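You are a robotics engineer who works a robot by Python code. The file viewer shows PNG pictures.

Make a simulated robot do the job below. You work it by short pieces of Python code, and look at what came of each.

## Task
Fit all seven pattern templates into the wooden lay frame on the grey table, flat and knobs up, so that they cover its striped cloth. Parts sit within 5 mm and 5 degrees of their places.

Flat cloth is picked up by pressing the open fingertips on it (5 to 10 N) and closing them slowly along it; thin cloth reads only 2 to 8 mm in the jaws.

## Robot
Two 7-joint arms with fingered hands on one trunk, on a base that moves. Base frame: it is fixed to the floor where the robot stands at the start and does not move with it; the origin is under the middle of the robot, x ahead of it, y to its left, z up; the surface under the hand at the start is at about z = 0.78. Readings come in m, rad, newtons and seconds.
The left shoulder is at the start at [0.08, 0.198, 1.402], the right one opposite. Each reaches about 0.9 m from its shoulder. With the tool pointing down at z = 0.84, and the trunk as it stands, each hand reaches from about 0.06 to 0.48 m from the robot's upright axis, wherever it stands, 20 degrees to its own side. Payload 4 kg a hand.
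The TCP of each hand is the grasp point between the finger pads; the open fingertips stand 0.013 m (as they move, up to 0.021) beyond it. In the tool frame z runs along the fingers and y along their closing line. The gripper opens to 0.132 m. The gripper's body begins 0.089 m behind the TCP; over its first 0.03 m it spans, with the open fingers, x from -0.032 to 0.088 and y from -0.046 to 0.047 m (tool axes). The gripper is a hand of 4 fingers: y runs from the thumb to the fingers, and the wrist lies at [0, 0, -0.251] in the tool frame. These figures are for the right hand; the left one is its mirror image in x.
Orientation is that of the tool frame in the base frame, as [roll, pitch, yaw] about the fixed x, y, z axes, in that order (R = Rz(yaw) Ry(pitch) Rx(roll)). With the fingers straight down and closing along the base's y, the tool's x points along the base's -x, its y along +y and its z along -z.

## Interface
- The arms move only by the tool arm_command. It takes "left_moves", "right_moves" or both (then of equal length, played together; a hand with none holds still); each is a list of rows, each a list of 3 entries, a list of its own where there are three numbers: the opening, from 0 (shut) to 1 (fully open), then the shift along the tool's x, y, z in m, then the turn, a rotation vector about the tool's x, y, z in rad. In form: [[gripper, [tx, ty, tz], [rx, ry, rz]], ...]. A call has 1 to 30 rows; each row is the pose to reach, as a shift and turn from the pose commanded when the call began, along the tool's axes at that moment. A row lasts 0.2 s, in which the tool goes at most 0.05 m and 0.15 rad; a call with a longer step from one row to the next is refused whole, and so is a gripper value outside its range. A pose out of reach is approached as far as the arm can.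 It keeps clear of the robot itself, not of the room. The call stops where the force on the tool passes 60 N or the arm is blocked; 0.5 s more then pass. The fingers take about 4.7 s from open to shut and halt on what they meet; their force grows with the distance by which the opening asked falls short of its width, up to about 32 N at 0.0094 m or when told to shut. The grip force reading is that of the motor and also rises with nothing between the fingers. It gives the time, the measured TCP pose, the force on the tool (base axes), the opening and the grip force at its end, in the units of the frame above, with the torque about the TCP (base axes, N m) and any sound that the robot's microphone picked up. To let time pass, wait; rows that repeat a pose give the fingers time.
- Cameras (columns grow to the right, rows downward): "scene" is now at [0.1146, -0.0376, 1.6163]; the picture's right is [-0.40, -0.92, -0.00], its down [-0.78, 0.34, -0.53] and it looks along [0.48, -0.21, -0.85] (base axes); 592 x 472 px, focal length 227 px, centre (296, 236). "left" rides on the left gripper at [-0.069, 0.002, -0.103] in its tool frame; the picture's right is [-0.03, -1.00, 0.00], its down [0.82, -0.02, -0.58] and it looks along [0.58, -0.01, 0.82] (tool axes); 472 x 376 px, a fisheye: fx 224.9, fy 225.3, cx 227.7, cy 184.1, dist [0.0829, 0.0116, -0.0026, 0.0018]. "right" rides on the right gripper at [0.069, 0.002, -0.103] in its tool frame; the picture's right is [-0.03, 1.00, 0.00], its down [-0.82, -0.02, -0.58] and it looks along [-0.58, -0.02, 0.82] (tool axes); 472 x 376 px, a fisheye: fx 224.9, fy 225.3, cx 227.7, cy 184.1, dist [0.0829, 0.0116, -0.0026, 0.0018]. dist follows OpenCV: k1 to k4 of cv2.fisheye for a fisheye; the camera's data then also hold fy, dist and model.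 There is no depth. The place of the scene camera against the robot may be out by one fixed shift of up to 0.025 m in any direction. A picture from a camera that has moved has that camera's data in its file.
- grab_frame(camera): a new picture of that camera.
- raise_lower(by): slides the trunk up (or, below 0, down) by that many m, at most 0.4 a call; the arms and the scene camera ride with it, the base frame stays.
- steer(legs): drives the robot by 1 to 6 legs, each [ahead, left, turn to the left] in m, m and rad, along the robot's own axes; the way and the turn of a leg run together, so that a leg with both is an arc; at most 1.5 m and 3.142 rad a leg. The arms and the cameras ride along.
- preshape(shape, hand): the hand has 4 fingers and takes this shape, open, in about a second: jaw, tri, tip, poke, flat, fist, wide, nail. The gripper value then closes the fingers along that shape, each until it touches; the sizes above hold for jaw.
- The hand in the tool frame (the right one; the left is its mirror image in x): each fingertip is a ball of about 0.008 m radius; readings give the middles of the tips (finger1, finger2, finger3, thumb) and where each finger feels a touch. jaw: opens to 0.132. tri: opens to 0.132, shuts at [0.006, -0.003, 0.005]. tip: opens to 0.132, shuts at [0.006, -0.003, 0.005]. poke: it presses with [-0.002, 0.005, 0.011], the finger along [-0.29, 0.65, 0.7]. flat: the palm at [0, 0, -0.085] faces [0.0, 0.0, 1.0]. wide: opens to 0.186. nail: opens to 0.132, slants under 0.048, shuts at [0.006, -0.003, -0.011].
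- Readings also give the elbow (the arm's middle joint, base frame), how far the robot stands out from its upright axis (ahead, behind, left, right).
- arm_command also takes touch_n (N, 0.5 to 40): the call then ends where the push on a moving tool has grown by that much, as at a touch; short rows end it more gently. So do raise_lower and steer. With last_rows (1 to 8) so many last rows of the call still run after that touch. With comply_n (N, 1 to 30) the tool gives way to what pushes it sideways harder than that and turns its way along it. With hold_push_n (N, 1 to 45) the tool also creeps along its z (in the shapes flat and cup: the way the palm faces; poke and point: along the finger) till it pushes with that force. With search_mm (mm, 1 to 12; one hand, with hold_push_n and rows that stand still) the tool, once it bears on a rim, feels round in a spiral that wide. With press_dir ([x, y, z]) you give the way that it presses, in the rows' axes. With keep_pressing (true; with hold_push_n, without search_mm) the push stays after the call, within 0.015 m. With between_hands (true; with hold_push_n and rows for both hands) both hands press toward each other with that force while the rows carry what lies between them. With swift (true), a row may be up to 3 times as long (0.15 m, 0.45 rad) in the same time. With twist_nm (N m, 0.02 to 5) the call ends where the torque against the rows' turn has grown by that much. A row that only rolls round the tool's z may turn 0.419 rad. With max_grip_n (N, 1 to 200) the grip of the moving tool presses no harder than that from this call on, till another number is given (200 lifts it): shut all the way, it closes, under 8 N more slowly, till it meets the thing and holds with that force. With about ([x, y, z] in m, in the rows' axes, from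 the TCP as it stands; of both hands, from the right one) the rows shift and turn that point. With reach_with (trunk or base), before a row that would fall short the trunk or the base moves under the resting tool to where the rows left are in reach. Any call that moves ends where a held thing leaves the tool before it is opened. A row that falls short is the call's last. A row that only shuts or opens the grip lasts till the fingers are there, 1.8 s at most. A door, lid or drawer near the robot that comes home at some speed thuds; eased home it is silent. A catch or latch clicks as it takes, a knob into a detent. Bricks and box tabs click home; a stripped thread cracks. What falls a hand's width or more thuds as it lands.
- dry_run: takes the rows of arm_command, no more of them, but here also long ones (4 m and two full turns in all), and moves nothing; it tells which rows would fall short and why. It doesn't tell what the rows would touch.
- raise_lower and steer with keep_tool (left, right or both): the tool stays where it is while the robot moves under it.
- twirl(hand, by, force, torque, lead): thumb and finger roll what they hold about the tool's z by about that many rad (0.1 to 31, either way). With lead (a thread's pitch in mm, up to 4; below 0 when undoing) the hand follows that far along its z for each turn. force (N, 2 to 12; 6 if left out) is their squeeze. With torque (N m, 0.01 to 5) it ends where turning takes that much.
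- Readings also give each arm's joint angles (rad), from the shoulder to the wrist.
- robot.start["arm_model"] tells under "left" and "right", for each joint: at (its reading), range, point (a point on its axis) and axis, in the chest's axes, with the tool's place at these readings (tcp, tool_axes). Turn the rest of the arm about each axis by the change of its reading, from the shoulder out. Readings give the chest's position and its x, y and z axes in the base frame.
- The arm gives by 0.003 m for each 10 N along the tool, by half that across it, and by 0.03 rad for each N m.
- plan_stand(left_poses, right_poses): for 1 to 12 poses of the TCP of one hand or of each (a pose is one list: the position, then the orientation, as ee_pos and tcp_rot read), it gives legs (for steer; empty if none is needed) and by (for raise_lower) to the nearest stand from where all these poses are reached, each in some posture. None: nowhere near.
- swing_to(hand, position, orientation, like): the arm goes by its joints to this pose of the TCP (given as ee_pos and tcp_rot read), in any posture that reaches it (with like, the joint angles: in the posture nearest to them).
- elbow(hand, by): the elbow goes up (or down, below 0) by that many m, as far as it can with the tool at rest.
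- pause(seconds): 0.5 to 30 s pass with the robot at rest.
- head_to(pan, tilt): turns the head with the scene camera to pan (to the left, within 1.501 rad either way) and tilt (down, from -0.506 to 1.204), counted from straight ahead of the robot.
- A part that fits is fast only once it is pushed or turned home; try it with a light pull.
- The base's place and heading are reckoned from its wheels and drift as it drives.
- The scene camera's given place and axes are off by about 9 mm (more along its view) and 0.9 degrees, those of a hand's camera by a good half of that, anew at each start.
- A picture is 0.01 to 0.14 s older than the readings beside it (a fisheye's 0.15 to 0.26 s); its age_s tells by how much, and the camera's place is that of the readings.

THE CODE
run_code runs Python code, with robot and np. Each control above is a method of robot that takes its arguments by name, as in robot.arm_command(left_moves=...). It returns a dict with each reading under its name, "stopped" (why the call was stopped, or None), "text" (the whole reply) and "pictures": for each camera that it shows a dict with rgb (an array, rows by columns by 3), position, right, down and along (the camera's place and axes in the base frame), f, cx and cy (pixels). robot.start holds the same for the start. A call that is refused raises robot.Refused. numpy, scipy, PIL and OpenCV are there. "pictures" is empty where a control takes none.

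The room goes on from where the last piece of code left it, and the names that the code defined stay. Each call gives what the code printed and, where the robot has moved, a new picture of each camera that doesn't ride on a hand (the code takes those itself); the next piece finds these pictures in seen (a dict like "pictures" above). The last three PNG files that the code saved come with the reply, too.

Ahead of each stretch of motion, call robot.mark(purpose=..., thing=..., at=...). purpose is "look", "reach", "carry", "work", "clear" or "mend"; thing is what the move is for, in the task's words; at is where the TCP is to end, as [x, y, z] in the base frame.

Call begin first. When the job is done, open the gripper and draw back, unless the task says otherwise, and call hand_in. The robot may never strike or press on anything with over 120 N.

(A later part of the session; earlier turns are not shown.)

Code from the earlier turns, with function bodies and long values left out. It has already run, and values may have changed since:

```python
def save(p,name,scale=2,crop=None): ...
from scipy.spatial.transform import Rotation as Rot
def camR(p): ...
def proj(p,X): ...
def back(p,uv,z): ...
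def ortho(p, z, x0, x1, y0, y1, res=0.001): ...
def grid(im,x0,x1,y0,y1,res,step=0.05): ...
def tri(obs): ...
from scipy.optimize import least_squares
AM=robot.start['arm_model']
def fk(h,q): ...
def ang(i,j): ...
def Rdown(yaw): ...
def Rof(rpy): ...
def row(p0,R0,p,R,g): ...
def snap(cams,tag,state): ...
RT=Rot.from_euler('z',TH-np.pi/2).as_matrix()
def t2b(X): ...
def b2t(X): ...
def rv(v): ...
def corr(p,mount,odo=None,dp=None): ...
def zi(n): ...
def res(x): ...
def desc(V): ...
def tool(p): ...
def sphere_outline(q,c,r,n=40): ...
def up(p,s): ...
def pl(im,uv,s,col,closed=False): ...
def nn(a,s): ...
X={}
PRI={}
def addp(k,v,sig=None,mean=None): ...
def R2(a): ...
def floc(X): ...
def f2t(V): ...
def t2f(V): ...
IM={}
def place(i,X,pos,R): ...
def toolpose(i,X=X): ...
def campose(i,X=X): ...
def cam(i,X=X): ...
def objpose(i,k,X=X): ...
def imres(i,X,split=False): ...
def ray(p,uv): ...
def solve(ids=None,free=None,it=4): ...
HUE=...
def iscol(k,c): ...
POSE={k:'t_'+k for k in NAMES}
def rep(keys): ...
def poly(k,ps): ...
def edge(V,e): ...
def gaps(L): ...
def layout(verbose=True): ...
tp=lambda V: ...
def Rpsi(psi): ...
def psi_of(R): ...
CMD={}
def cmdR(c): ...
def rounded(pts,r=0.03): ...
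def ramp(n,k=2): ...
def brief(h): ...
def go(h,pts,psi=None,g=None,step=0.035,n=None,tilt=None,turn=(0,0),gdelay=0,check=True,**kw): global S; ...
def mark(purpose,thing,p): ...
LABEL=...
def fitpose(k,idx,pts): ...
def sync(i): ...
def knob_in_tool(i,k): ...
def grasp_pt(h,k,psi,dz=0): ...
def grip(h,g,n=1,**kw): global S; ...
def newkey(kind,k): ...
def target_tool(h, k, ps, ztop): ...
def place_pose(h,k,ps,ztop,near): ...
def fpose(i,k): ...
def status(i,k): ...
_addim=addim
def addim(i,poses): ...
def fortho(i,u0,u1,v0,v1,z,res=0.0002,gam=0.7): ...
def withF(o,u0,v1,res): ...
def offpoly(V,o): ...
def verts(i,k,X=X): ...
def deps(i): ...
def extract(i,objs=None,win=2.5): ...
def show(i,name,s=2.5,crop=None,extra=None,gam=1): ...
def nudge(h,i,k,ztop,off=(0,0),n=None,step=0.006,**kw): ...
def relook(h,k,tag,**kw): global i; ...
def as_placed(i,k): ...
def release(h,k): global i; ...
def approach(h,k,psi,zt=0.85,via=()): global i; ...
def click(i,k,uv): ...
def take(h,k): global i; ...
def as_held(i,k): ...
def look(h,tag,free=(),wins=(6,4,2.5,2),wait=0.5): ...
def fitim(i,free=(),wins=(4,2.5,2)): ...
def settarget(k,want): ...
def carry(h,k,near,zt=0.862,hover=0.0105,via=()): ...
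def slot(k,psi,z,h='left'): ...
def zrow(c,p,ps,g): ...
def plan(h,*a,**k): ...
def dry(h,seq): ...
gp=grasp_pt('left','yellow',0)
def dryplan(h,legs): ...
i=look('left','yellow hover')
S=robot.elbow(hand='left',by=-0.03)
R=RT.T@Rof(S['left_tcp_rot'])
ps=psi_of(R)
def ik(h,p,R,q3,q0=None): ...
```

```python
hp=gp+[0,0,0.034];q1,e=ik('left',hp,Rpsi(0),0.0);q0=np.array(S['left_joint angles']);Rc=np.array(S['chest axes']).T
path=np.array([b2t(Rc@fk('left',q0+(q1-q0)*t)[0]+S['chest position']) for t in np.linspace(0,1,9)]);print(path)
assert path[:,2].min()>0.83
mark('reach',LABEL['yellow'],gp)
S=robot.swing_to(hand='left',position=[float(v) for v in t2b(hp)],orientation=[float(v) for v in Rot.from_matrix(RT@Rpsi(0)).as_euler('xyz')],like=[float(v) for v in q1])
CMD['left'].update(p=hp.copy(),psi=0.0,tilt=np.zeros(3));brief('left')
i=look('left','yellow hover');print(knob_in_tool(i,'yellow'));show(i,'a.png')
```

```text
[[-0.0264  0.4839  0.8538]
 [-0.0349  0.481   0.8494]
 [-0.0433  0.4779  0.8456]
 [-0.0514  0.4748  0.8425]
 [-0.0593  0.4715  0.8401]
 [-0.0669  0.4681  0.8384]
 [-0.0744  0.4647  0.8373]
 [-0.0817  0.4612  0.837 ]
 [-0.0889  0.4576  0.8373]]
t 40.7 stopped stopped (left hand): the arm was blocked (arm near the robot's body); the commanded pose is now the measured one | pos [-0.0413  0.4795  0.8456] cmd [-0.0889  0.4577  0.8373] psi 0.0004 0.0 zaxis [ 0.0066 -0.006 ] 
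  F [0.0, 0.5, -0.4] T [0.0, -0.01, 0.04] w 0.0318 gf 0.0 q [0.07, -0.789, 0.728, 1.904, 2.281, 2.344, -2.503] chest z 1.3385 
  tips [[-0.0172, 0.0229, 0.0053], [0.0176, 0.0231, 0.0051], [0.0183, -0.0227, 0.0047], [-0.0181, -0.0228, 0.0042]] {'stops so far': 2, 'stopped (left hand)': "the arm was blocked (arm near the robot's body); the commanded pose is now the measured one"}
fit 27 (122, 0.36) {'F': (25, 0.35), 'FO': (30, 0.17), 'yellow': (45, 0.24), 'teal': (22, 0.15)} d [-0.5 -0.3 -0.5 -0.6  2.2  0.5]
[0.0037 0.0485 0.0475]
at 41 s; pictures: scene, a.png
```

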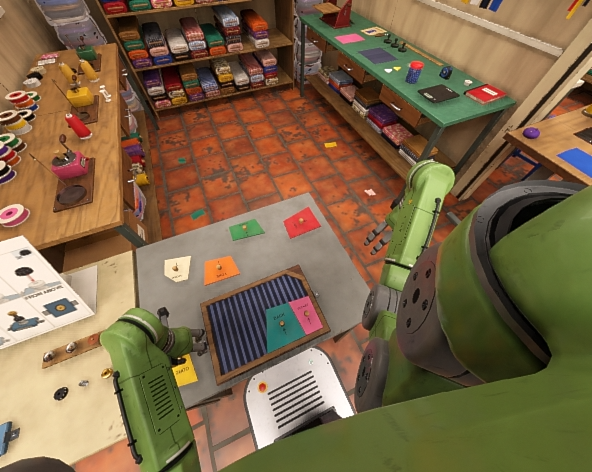

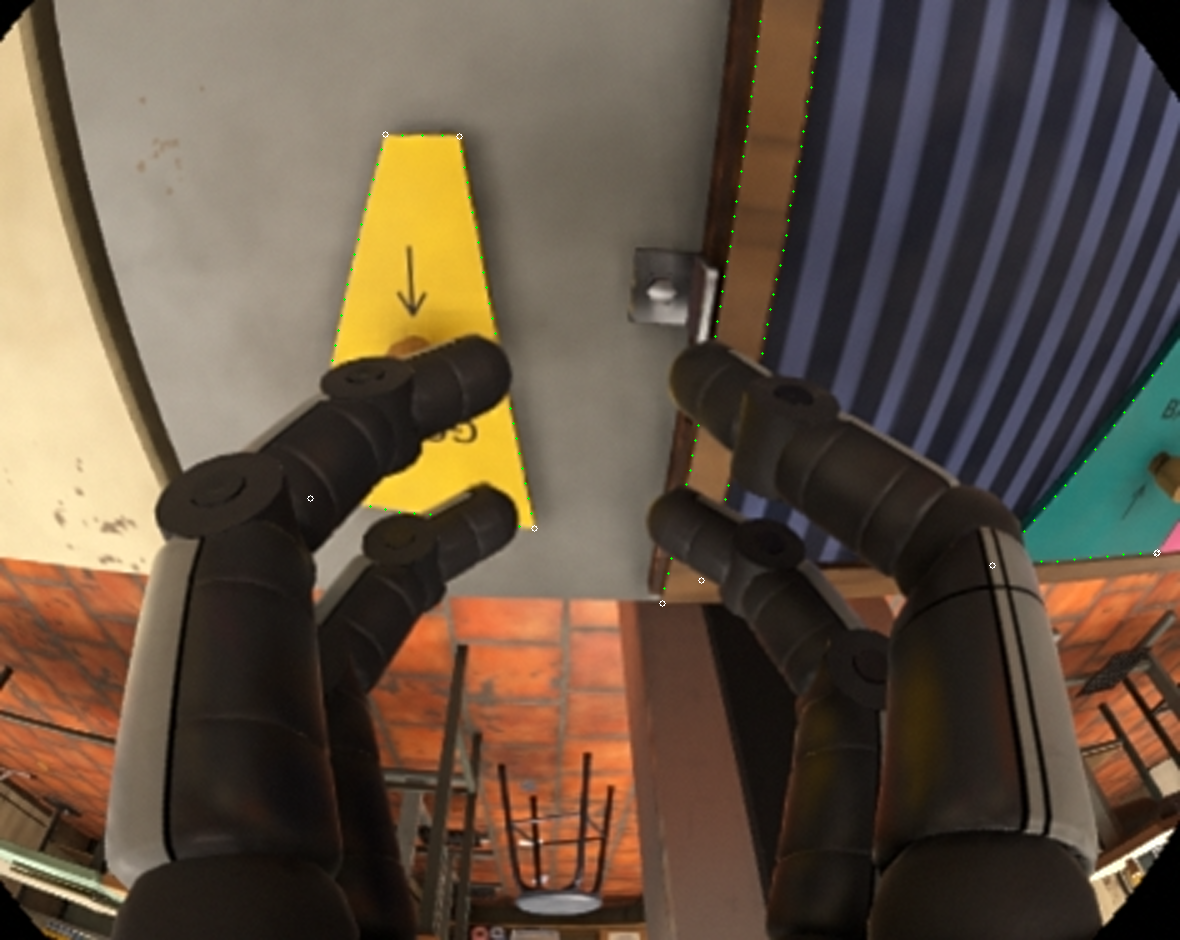

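```python
def resync(h):
    R=RT.T@Rof(S[h+'_tcp_rot']);ps=psi_of(R);ps=CMD[h]['psi']+(ps-CMD[h]['psi']+np.pi)%(2*np.pi)-np.pi
    CMD[h].update(p=b2t(S[h+'_ee_pos']),psi=ps,tilt=Rot.from_matrix(Rpsi(ps).T@R).as_rotvec())
resync('left');sync(i)
gp=grasp_pt('left','cream',0);mark('reach',LABEL['cream'],gp)
go('left',[gp+[0,-0.02,0.045],gp+[0,0,0.028]],psi=0,tilt=[0,0,0],step=0.028)
i=look('left','cream hover');print(knob_in_tool(i,'cream'));show(i,'a.png')
```

```text
t 43.8 stopped None | pos [-0.0569  0.7607  0.8323] cmd [-0.0572  0.7605  0.8313] psi 0.0024 0 zaxis [ 0.0046 -0.004 ] 
  F [-1.1, 1.3, 0.6] T [0.0, 0.01, -0.04] w 0.0318 gf 0.1 q [0.061, 0.26, 0.473, 0.983, 2.414, 2.128, -2.36] chest z 1.3395 
  tips [[-0.0172, 0.0229, 0.0053], [0.0176, 0.0231, 0.0051], [0.0183, -0.0227, 0.0047], [-0.0181, -0.0228, 0.0042]] {"left joints allow a turn about the tool's z of": [0.698, -5.411], 'stops so far': 2}
fit 28 (129, 0.426) {'F': (6, 0.1), 'FT': (4, 0.11), 'FO': (12, 0.62), 'yellow': (6, 1.0), 'cream': (69, 0.18), 'orange': (32, 0.39)} d [ 1.4 -0.4 -1.3  2.4  0.5  0.7]
[-0.0175  0.0005  0.0335]
at 44 s; pictures: scene, a.png
```

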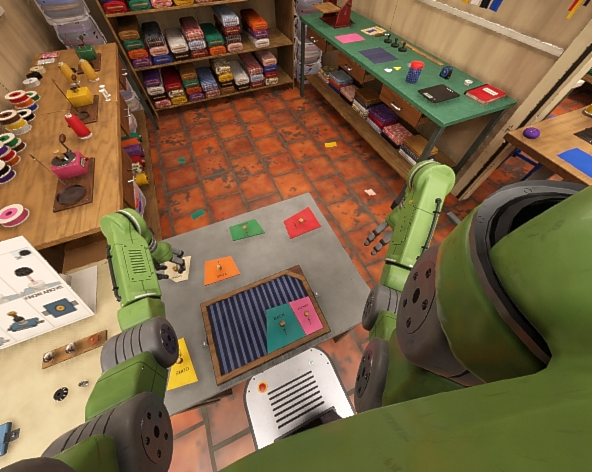

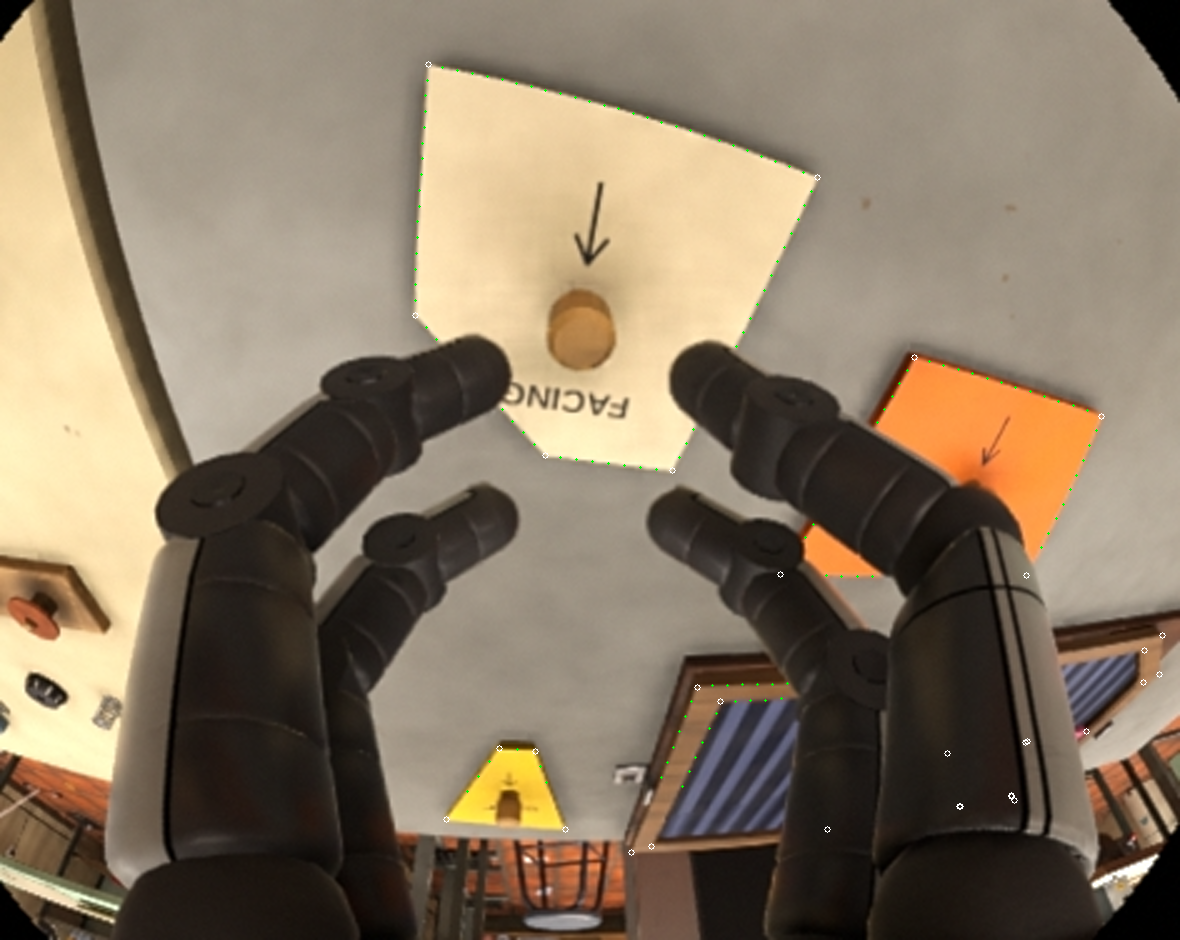

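```python
click(i,'cream',(581,337));print(solve(it=3));print(knob_in_tool(i,'cream'))
ok=take('left','cream');show(i,'a.png')
print(solve(it=3));layout(False);rep(['zp','zf','zr','frame','rim',POSE['cream']])
settarget('cream',{'wall3':(0.8,1),'wall2':(0.6,1),'wall1':(0.7,1),'pink':(1.8,0.5),'teal':(1.8,0.3)})
```

```text
(3777, 0.222)
[-0.0172  0.001   0.0334]
t 45.3 stopped None | pos [-0.0588  0.7607  0.8017] cmd [-0.0576  0.76    0.8034] psi 0.0024 0 zaxis [ 0.0026 -0.002 ] 
  F [0.4, -0.1, 0.5] T [-0.01, 0.01, 0.01] w 0.0318 gf 0.0 q [0.063, 0.288, 0.4, 0.951, 2.478, 2.011, -2.297] chest z 1.3395 
  tips [[-0.0172, 0.0229, 0.0053], [0.0176, 0.0231, 0.0051], [0.0183, -0.0227, 0.0047], [-0.0181, -0.0228, 0.0042]] {"left joints allow a turn about the tool's z of": [0.698, -5.236], 'stops so far': 2}
fit 29 (107, 0.174) {'FT': (4, 0.15), 'cream': (72, 0.15), 'orange': (31, 0.08)} d [ 1.  -0.4  0.5 -0.6 -0.5 -1.1]
knob offset [ 0.2 -0.5 -0.4]
t 47.3 stopped None | pos [-0.0587  0.7606  0.8016] cmd [-0.0576  0.76    0.8034] psi 0.0024 0 zaxis [ 0.0046 -0.002 ] 
  F [1.0, 0.5, 0.1] T [0.02, 0.03, -0.01] w 0.008 gf 13.8 q [0.063, 0.286, 0.4, 0.953, 2.478, 2.011, -2.297] chest z 1.3395 
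  tips [[-0.0179, 0.0133, 0.0033], [0.0179, 0.0044, 0.0042], [0.0181, -0.0051, 0.0042], [-0.0181, -0.0125, 0.0045]] {'left_mean force': [-0.04, -0.25, -0.06], 'left_touch': [[-0.0186, 0.0077, 0.0037], None, None, [-0.0183, -0.0079, 0.005]], 'right_mean force': [0.13, 0.06, 0.35], "left joints allow a turn about the tool's z of": [0.698, -5.236], 'stops so far': 2}
fit 30 (100, 0.18) {'cream': (65, 0.14), 'orange': (35, 0.08)} d [ 0.7 -0.4  0.4 -1.  -0.3 -0.1]
h20_cream [ -17.9    -0.01   17.37   -5.95    3.48 1548.18] +- [ 0.06  0.19  0.23 11.06  5.44  1.04]
(3984, 0.218)
wall gap, piece gap [1.171  0.8953] rms 0.23093128594168397
zp [785.56] +- [0.35]
zf [793.72] +- [0.36]
zr [794.49] +- [0.35]
frame [ 10.96 391.23 -11.52 321.15 211.03  40.24  40.18] +- [0.38 0.41 1.06 0.34 0.3  0.31 0.34]
rim [ 1.91  2.2  15.41] +- [0.05 0.07 0.05]
h20_cream [ -17.97    0.07   17.33   -4.14    1.85 1548.07] +- [ 0.4   0.42  0.38 11.19  6.12  1.57]
target cream [0.34 0.41 0.13] {'cream-wall3': [0.6, 0.7], 'cream-wall2': [0.5, 0.7], 'cream-wall1': [0.7, 0.7], 'teal-cream': [1.7, 1.7], 'pink-cream': [1.4, 1.3]}
at 47 s; pictures: scene, a.png
```

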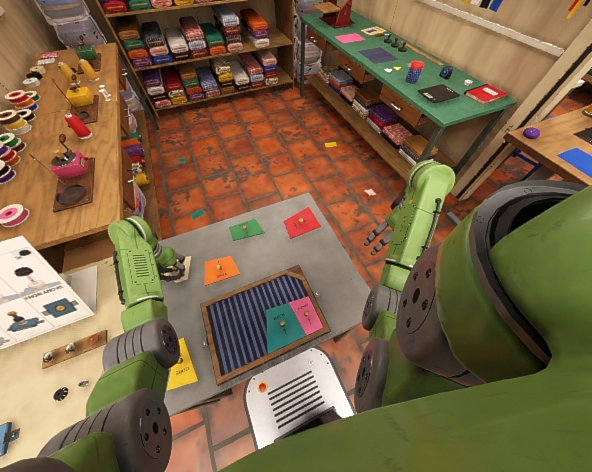

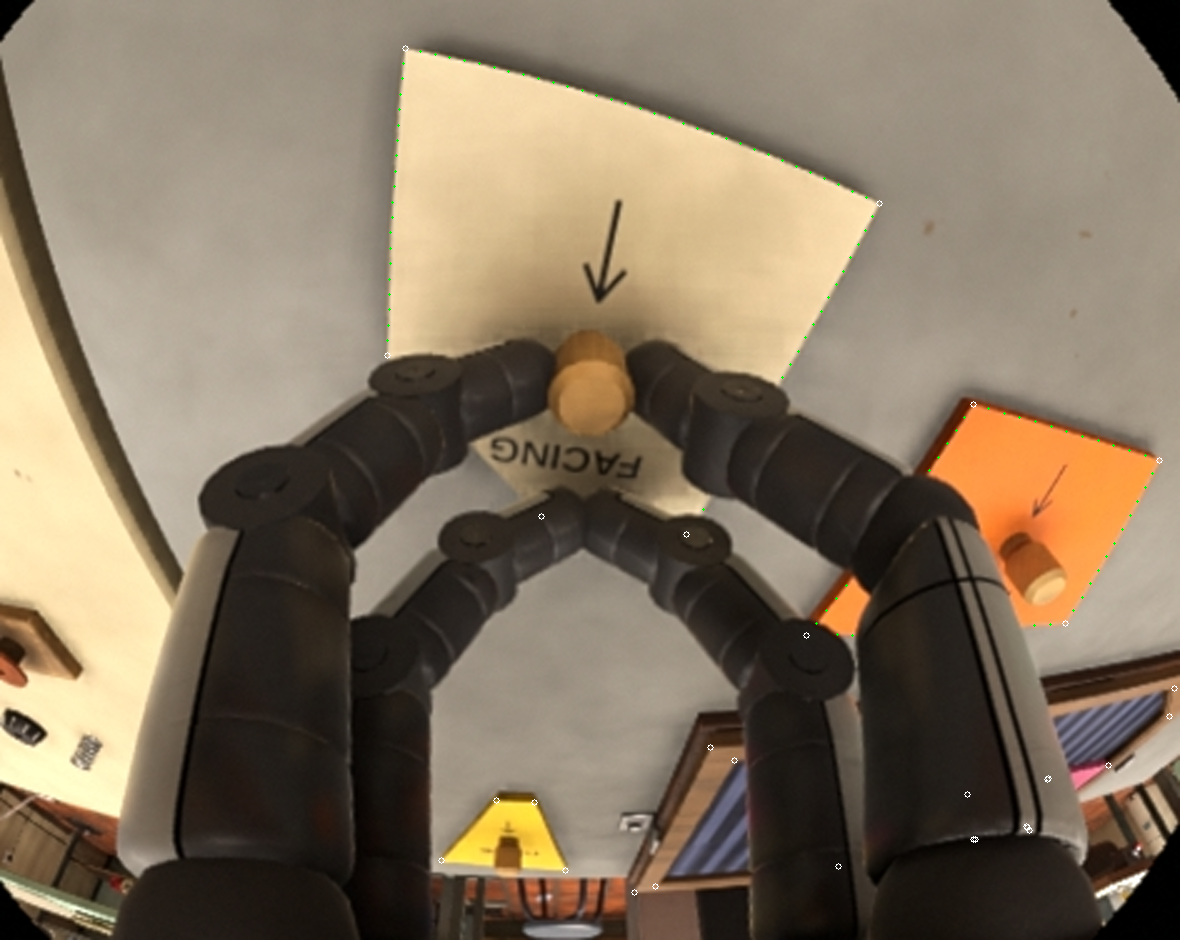

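```python
HUE['cream']=(25,100,.04,.40)
carry('left','cream',3.2);show(i,'a.png')
```

```text
[0.288  0.5692 0.8223] 3.2819002912795225
t 53.6 stopped None | pos [0.2877 0.5688 0.8236] cmd [0.288  0.5692 0.8223] psi -2.9976 3.2819 zaxis [ 0.0071 -0.003 ] 
  F [0.0, 0.8, 0.3] T [0.02, -0.01, -0.01] w 0.008 gf 14.3 q [-0.81, 0.25, 0.077, 1.52, 2.286, 2.33, 1.67] chest z 1.3389 
  tips [[-0.0179, 0.0133, 0.0033], [0.0179, 0.0044, 0.0042], [0.0181, -0.0051, 0.0042], [-0.0181, -0.0125, 0.0045]] {'left_touch': [[-0.0182, 0.0075, 0.0037], None, None, [-0.0169, -0.0079, 0.0046]], "left joints allow a turn about the tool's z of": [4.712, -1.222], 'stops so far': 2}
fit 31 (154, 0.256) {'F': (8, 0.95), 'FO': (15, 0.13), 'pink': (10, 0.14), 'cream': (65, 0.12), 'green': (14, 0.17), 'teal': (34, 0.26), 'red': (8, 0.46)} d [ 0.1 -1.   0.2 -1.6 -1.2 -5.9]
h21_cream [ -17.92    0.05   17.27   -5.92   -6.83 1545.98] +- [ 0.06  0.19  0.23 10.91  5.38  1.03]
cream err mm [ 0.14 -0.04] deg -0.23 corner z-rim [13.1 12.6 11.8 12.9 13.3] {'cream-wall3': [0.7, 0.6], 'cream-wall2': [0.6, 0.5], 'cream-wall1': [0.8, 0.5], 'teal-cream': [1.8, 1.9], 'pink-cream': [1.2, 1.4]}
at 54 s; pictures: scene, a.png
```

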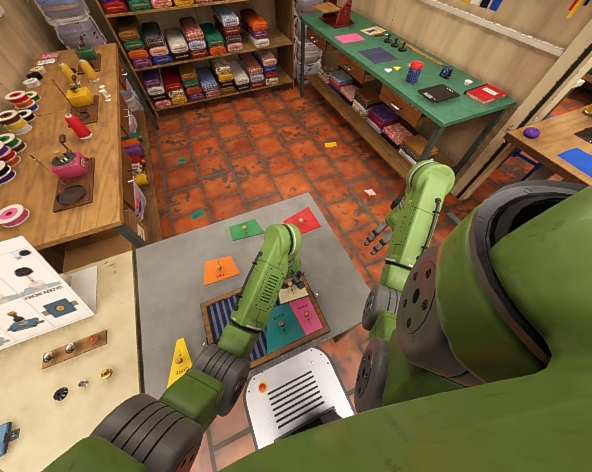

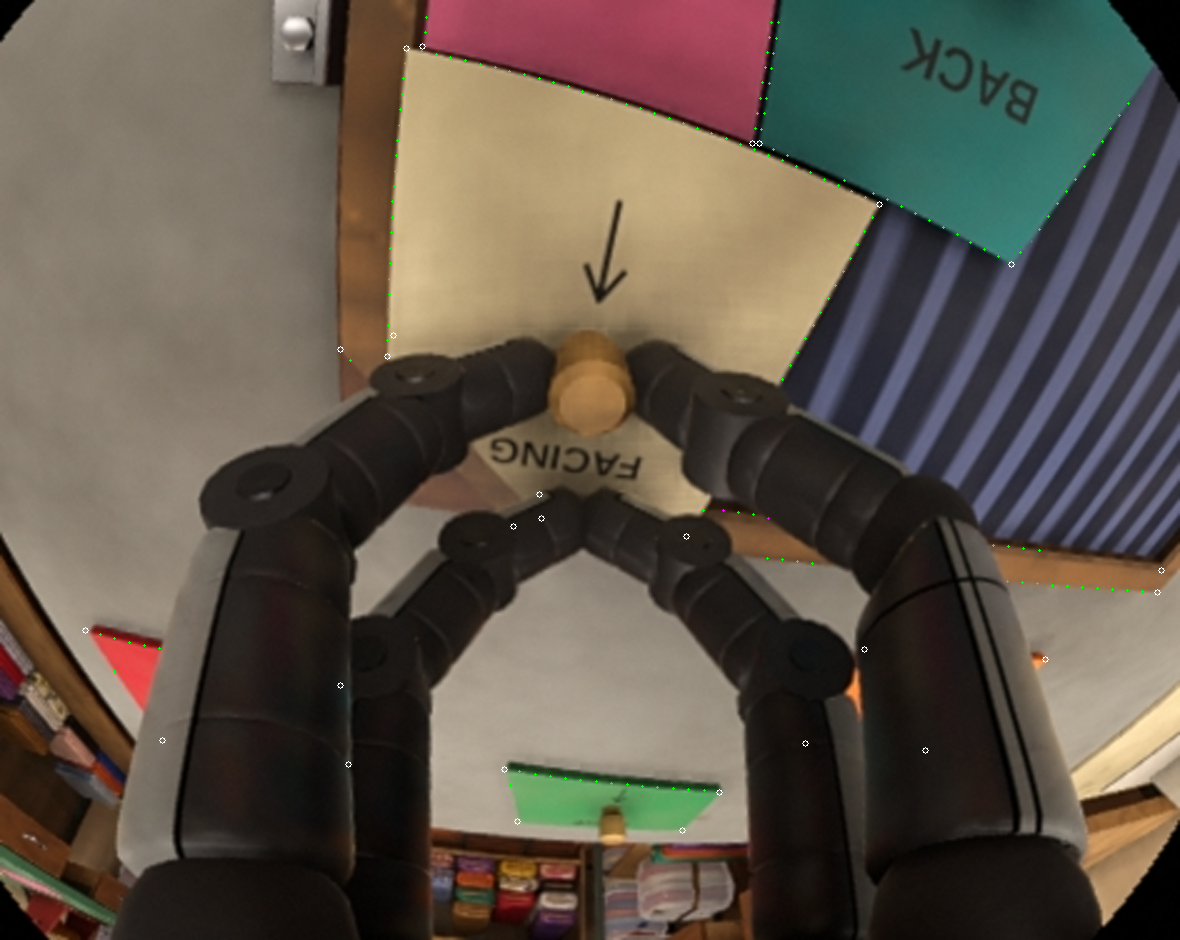

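```python
def addim(i,poses):
    _addim(i,poses);addp('d_%d'%i,np.zeros(6),[0.001]*3+[0.002,0.002,0.004])
for j in IM: PRI['d_%d'%j]=(np.zeros(6),np.array([0.001]*3+[0.002,0.002,0.004]))
print(solve(it=3));layout(False);rep(['d_%d'%i,'frame','m_left'])
settarget('cream',{'wall3':(0.8,1),'wall2':(0.6,1),'wall1':(0.7,1),'pink':(1.8,0.5),'teal':(1.8,0.3)});d=status(i,'cream')
assert np.all(abs(d[:2])<0.002)
nudge('left',i,'cream',X['zf'][0]+0.0001,step=0.004,touch_n=4)
relook('left','cream','cream in');show(i,'a.png')
```

```text
(4138, 0.209)
wall gap, piece gap [1.3042 0.8237] rms 0.235477901048146
d_31 [-0.16 -0.8   0.3  -2.08 -0.88 -7.65] +- [0.52 0.51 0.26 1.   1.02 1.4 ]
frame [ 10.94 391.09 -11.   321.12 211.18  40.28  40.2 ] +- [0.37 0.39 1.06 0.33 0.28 0.31 0.27]
m_left [-3.89 -5.18  9.26 -1.73  0.79  1.02] +- [0.28 0.25 0.34 1.07 1.35 1.06]
target cream [0.47 0.48 0.11] {'cream-wall3': [0.7, 0.8], 'cream-wall2': [0.6, 0.7], 'cream-wall1': [0.7, 0.7], 'teal-cream': [1.9, 2.0], 'pink-cream': [1.6, 1.5]}
cream err mm [ 0.36 -0.39] deg -0.35 corner z-rim [13.  12.6 11.8 12.9 13.3] {'cream-wall3': [1.1, 1.0], 'cream-wall2': [0.7, 0.5], 'cream-wall1': [0.7, 0.3], 'teal-cream': [1.7, 1.9], 'pink-cream': [1.0, 1.3]}
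t 55.2 stopped None | pos [0.2864 0.5694 0.8105] cmd [0.2876 0.5692 0.8111] psi -2.9976 3.288 zaxis [ 0.007 -0.002] 
  F [0.5, -0.6, 0.0] T [0.03, -0.02, -0.02] w 0.008 gf 14.1 q [-0.808, 0.257, 0.052, 1.497, 2.33, 2.264, 1.71] chest z 1.3389 
  tips [[-0.0179, 0.0133, 0.0033], [0.0179, 0.0044, 0.0042], [0.0181, -0.0051, 0.0042], [-0.0181, -0.0125, 0.0045]] {'left_touch': [[-0.019, 0.0081, 0.004], None, None, [-0.0183, -0.0077, 0.0053]], "left joints allow a turn about the tool's z of": [4.712, -1.222], 'stops so far': 2}
fit 32 (206, 0.264) {'F': (13, 0.13), 'FT': (34, 0.21), 'FO': (13, 0.08), 'pink': (33, 0.09), 'cream': (65, 0.18), 'green': (5, 0.35), 'teal': (38, 0.21), 'red': (5, 0.31)} d [ 1.2  0.1 -1.5  0.4 -0.3  2.2]
h22_cream [ -17.93    0.19   17.23   -6.46   -6.22 1544.86] +- [ 0.06  0.19  0.23 10.91  5.37  1.03]
cream err mm [-1.23  0.24] deg 0.07 corner z-rim [ 0.6  0.1 -0.4  0.6  0.9] {'cream-wall3': [0.5, 0.6], 'cream-wall2': [1.2, 1.4], 'cream-wall1': [1.9, 1.9], 'teal-cream': [2.0, 2.0], 'pink-cream': [1.8, 1.6]}
at 55 s; pictures: scene, a.png
```

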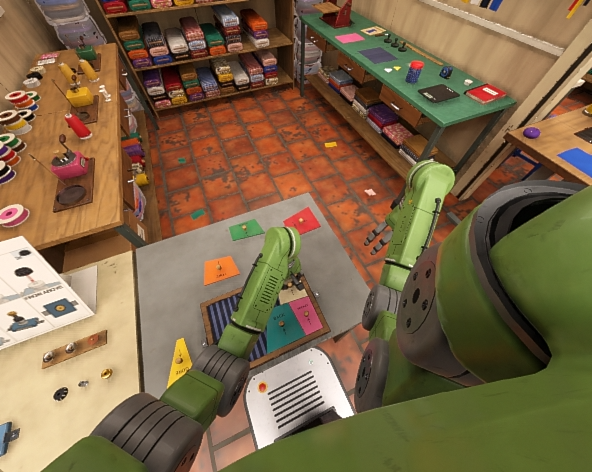

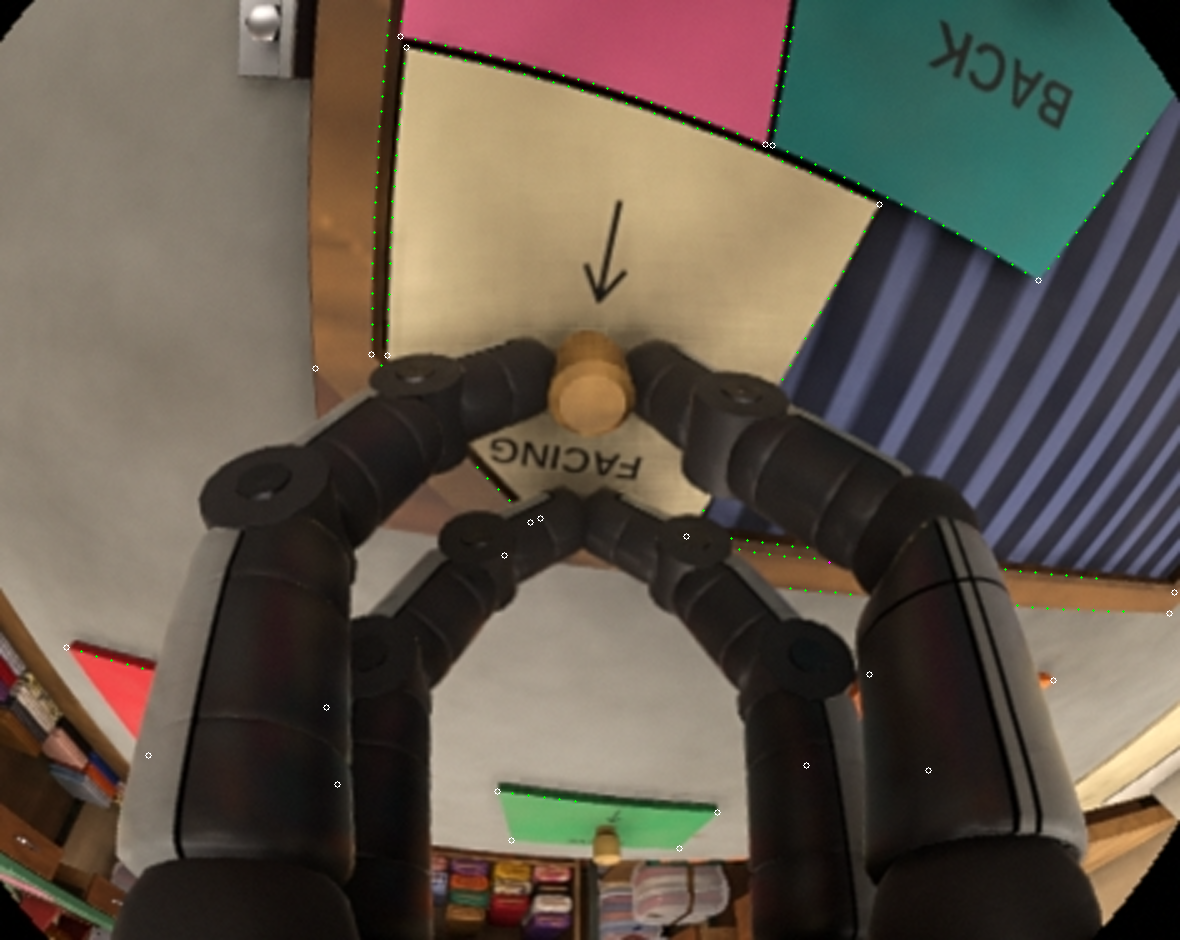

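```python
nudge('left',i,'cream',X['zf'][0]-0.0003,off=(0.0002,0))
d=relook('left','cream','cream seated');zz=verts(i,'cream')[:,2]-X['zf'][0]
if np.all(abs(d[:2])<0.0009) and zz.max()<0.0012:
    release('left','cream');show(i,'b.png')
    sync(i);approach('left','orange',3.2)
show(i,'a.png')
```

```text
t 56.0 stopped None | pos [0.2869 0.5689 0.8113] cmd [0.2878 0.5693 0.8106] psi -2.9986 3.2868 zaxis [ 0.0062 -0.0042] 
  F [0.2, 0.6, 0.8] T [0.03, 0.01, 0.01] w 0.008 gf 13.9 q [-0.81, 0.26, 0.051, 1.494, 2.335, 2.257, 1.717] chest z 1.3389 
  tips [[-0.0179, 0.0133, 0.0033], [0.0179, 0.0044, 0.0042], [0.0181, -0.0051, 0.0042], [-0.0181, -0.0125, 0.0045]] {'left_touch': [[-0.0191, 0.0081, 0.0041], None, None, [-0.0177, -0.0074, 0.0049]], "left joints allow a turn about the tool's z of": [4.712, -1.222], 'stops so far': 2}
fit 33 (188, 0.243) {'F': (13, 0.23), 'FT': (30, 0.21), 'FO': (12, 0.25), 'pink': (22, 0.17), 'cream': (65, 0.13), 'green': (4, 0.5), 'teal': (37, 0.2), 'red': (5, 0.15)} d [-0.6  0.8  0.4  0.5 -1.   1.2]
h23_cream [ -17.95   -0.14   16.99   -3.07    0.81 1543.42] +- [ 0.06  0.19  0.23 10.98  5.38  1.03]
cream err mm [-0.59 -0.31] deg -0.05 corner z-rim [-0.6 -1.  -0.8  0.1 -0.1] {'cream-wall3': [1.0, 1.1], 'cream-wall2': [1.2, 1.3], 'cream-wall1': [1.4, 1.3], 'teal-cream': [1.6, 1.6], 'pink-cream': [1.2, 1.2]}
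t 57.2 stopped None | pos [0.2875 0.5687 0.8109] cmd [0.2878 0.5693 0.8106] psi -2.9976 3.2868 zaxis [ 0.0081 -0.0029] 
  F [-0.3, 0.0, 0.6] T [-0.03, -0.01, -0.01] w 0.0316 gf 0.1 q [-0.81, 0.26, 0.049, 1.492, 2.337, 2.253, 1.721] chest z 1.3389 
  tips [[-0.0175, 0.0227, 0.0053], [0.0175, 0.0216, 0.0051], [0.0181, -0.0221, 0.0049], [-0.0187, -0.0241, 0.005]] {'left_mean force': [0.09, 0.23, 0.45], 'right_mean force': [0.08, 0.21, 0.31], "left joints allow a turn about the tool's z of": [4.712, -1.222], 'stops so far': 2}
fit 34 (196, 0.242) {'F': (9, 0.23), 'FT': (29, 0.28), 'FO': (14, 0.21), 'pink': (34, 0.15), 'cream': (69, 0.09), 'green': (3, 0.36), 'teal': (38, 0.21)} d [-0.7  0.5 -0.2  0.7 -0.7  1.5]
cream err mm [-0.34 -0.38] deg -0.12 corner z-rim [-0.8 -0.8 -0.8 -0.8 -0.8] {'cream-wall3': [1.1, 1.1], 'cream-wall2': [1.1, 1.1], 'cream-wall1': [1.2, 1.0], 'teal-cream': [1.6, 1.6], 'pink-cream': [1.1, 1.2]}
t 60.0 stopped None | pos [0.0856 0.7375 0.8289] cmd [0.0852 0.736  0.8314] psi -3.0816 3.2 zaxis [0.0056 0.0003] 
  F [-0.4, 0.7, 0.8] T [0.02, 0.01, 0.01] w 0.0305 gf 0.1 q [-0.237, 0.384, 0.098, 1.309, 2.346, 2.239, 1.073] chest z 1.3386 
  tips [[-0.0175, 0.0224, 0.0061], [0.0178, 0.0232, 0.0052], [0.0173, -0.0229, 0.0061], [-0.0187, -0.0241, 0.005]] {"left joints allow a turn about the tool's z of": [4.014, -1.92], 'stops so far': 2}
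fit 35 (98, 0.255) {'orange': (81, 0.19), 'green': (17, 0.09)} d [-0.5  1.7 -0.6 -1.3 -1.7  1. ]
[-0.0179 -0.0006  0.0322]
at 60 s; pictures: scene, b.png, a.png
```

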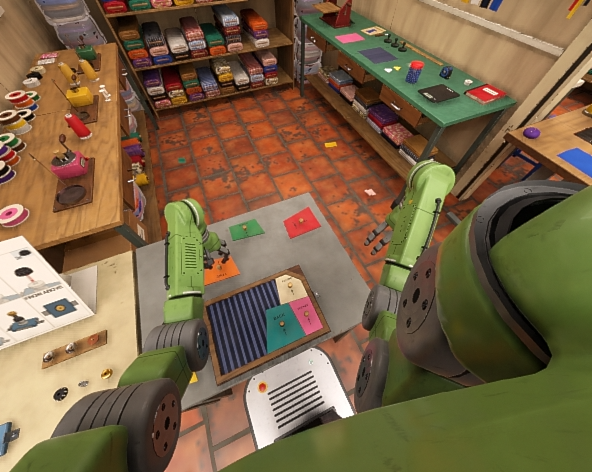

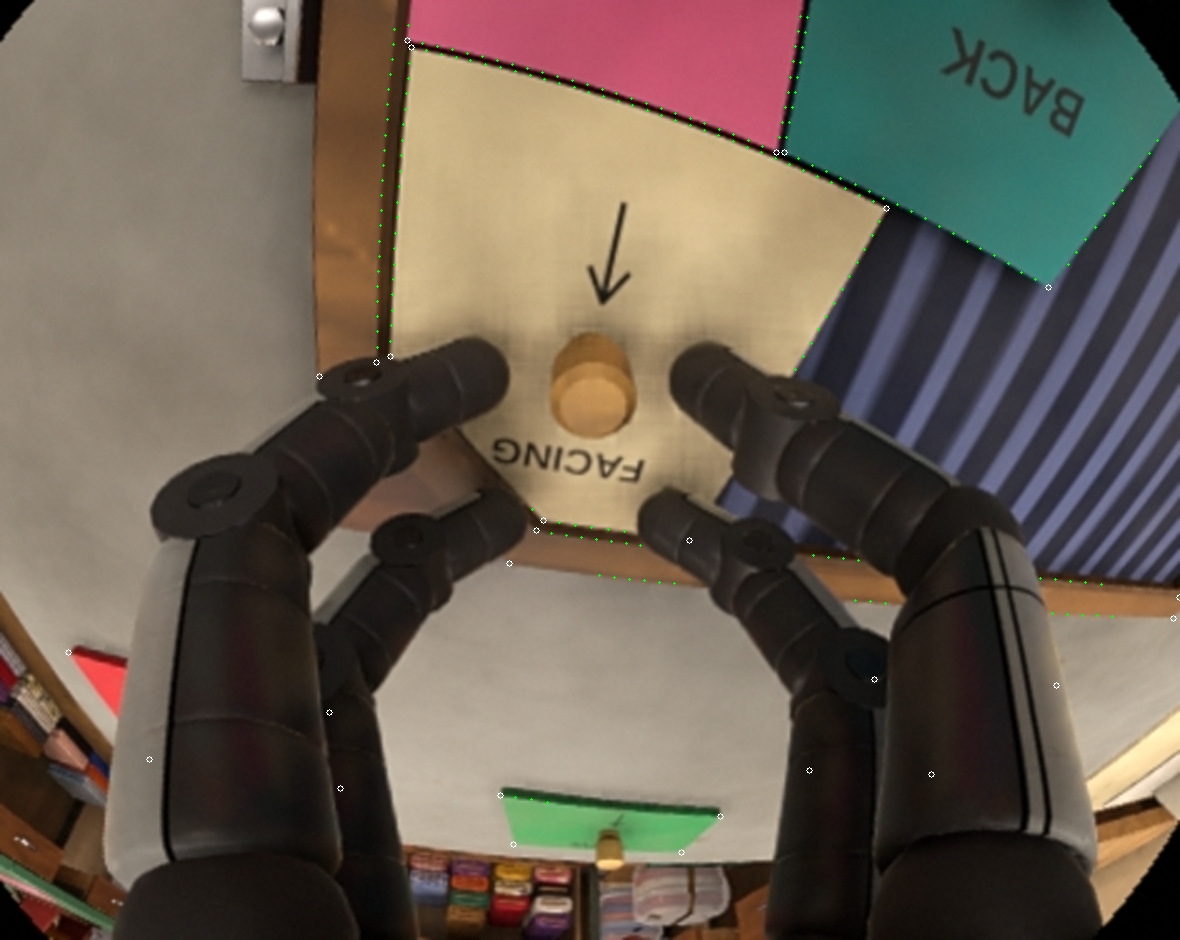

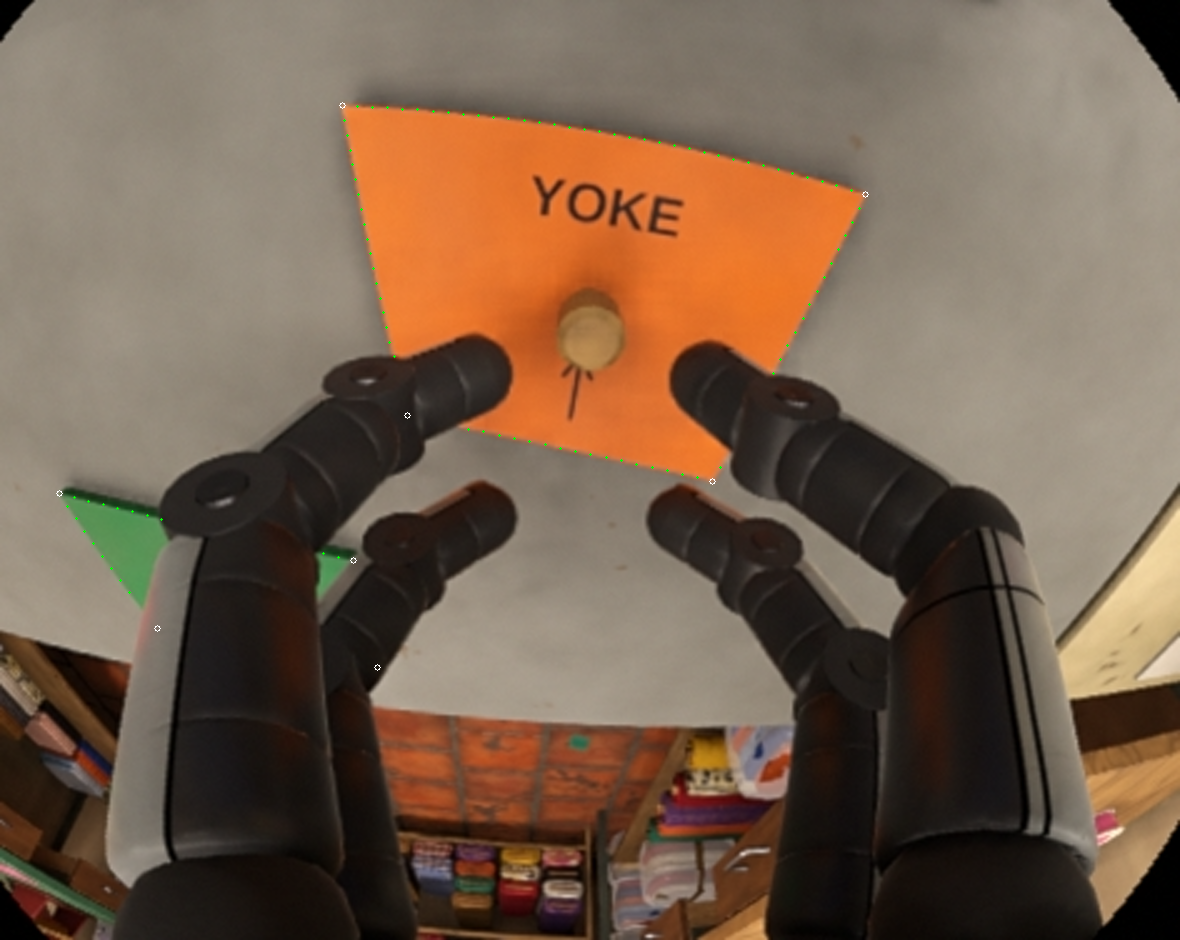

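```python
click(i,'orange',(591,338));print(solve(it=3));print(knob_in_tool(i,'orange'))
ok=take('left','orange');show(i,'b.png')
WANT={'orange':{'wall3':(0.6,1),'cream':(0.9,1),'teal':(1.8,0.3)}}
if ok and S['left_touch'][0] and S['left_touch'][3]:
    print(solve(it=3));layout(False);settarget('orange',WANT['orange'])
    carry('left','orange',0.1)
show(i,'a.png')
```

```text
(4828, 0.207)
[-0.0177 -0.0011  0.0323]
t 61.5 stopped None | pos [0.0839 0.7384 0.8024] cmd [0.0851 0.7364 0.8034] psi -3.0826 3.2 zaxis [0.0056 0.0003] 
  F [0.3, 0.2, 0.4] T [-0.01, -0.02, 0.02] w 0.0305 gf 0.1 q [-0.236, 0.401, 0.049, 1.262, 2.423, 2.112, 1.147] chest z 1.3386 
  tips [[-0.0175, 0.0224, 0.0061], [0.0178, 0.0232, 0.0052], [0.0173, -0.0229, 0.0061], [-0.0187, -0.0241, 0.005]] {"left joints allow a turn about the tool's z of": [4.189, -1.745], 'stops so far': 2}
fit 36 (104, 0.21) {'orange': (87, 0.16), 'green': (17, 0.07)} d [ 0.7  0.9  0.  -0.8 -1.4  1.8]
knob offset [-0.1  0.4  0.3]
t 63.1 stopped None | pos [0.0838 0.7382 0.8023] cmd [0.0851 0.7364 0.8034] psi -3.0816 3.2 zaxis [0.0056 0.0003] 
  F [-0.7, -0.1, -0.6] T [0.02, -0.01, 0.01] w 0.009 gf 14.1 q [-0.236, 0.4, 0.049, 1.262, 2.423, 2.112, 1.148] chest z 1.3386 
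  tips [[-0.0175, 0.0121, 0.0047], [0.0185, 0.0062, 0.0035], [0.0179, -0.0036, 0.0032], [-0.0183, -0.0142, 0.0048]] {'left_mean force': [-0.07, 0.17, 0.13], 'left_touch': [[-0.0189, 0.0071, 0.0044], None, None, [-0.0179, -0.0089, 0.0047]], 'right_mean force': [0.11, -0.02, 0.01], "left joints allow a turn about the tool's z of": [4.189, -1.745], 'stops so far': 2}
fit 37 (104, 0.207) {'orange': (83, 0.16), 'green': (21, 0.09)} d [ 0.5  0.1 -0.2  0.3  0.1  1.9]
h25_orange [  -17.86    -1.44    16.77    -0.38    -4.41 -1656.63] +- [0.04 0.26 0.1  7.77 4.17 0.88]
(5036, 0.207)
wall gap, piece gap [1.257  0.8878] rms 0.17792590142824496
target orange [0.13 0.46 0.03] {'orange-wall3': [0.7, 0.6], 'orange-cream': [0.9, 0.9], 'teal-orange': [2.2, 2.3]}
[0.1916 0.5386 0.8219] 0.1379626137477783
t 68.8 stopped None | pos [0.1897 0.5392 0.8214] cmd [0.1916 0.5386 0.8219] psi 0.1394 0.138 zaxis [0.0061 0.0039] 
  F [0.5, 0.2, -0.4] T [-0.03, 0.01, -0.02] w 0.009 gf 14.4 q [-0.684, -0.248, 0.538, 1.559, 2.281, 2.332, -1.604] chest z 1.3389 
  tips [[-0.0175, 0.0121, 0.0047], [0.0185, 0.0062, 0.0035], [0.0179, -0.0036, 0.0032], [-0.0183, -0.0142, 0.0048]] {'left_touch': [[-0.019, 0.0068, 0.0043], None, None, [-0.0179, -0.0088, 0.0053]], "left joints allow a turn about the tool's z of": [1.396, -4.712], 'stops so far': 2}
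fit 38 (280, 0.212) {'F': (31, 0.15), 'FT': (6, 0.1), 'FO': (101, 0.11), 'pink': (10, 0.49), 'cream': (21, 0.1), 'orange': (84, 0.13), 'teal': (27, 0.3)} d [ 0.3  0.2  0.4  1.3 -0.3  0.1]
h26_orange [  -17.88    -1.46    16.83   -10.45    -8.25 -1661.39] +- [0.04 0.21 0.09 6.34 4.03 0.84]
orange err mm [-0.85  1.14] deg -0.19 corner z-rim [11.1 11.7 12.1 11.7] {'orange-wall3': [-0.3, -0.7], 'orange-cream': [2.1, 1.8], 'teal-orange': [3.0, 3.3]}
at 69 s; pictures: scene, b.png, a.png
```

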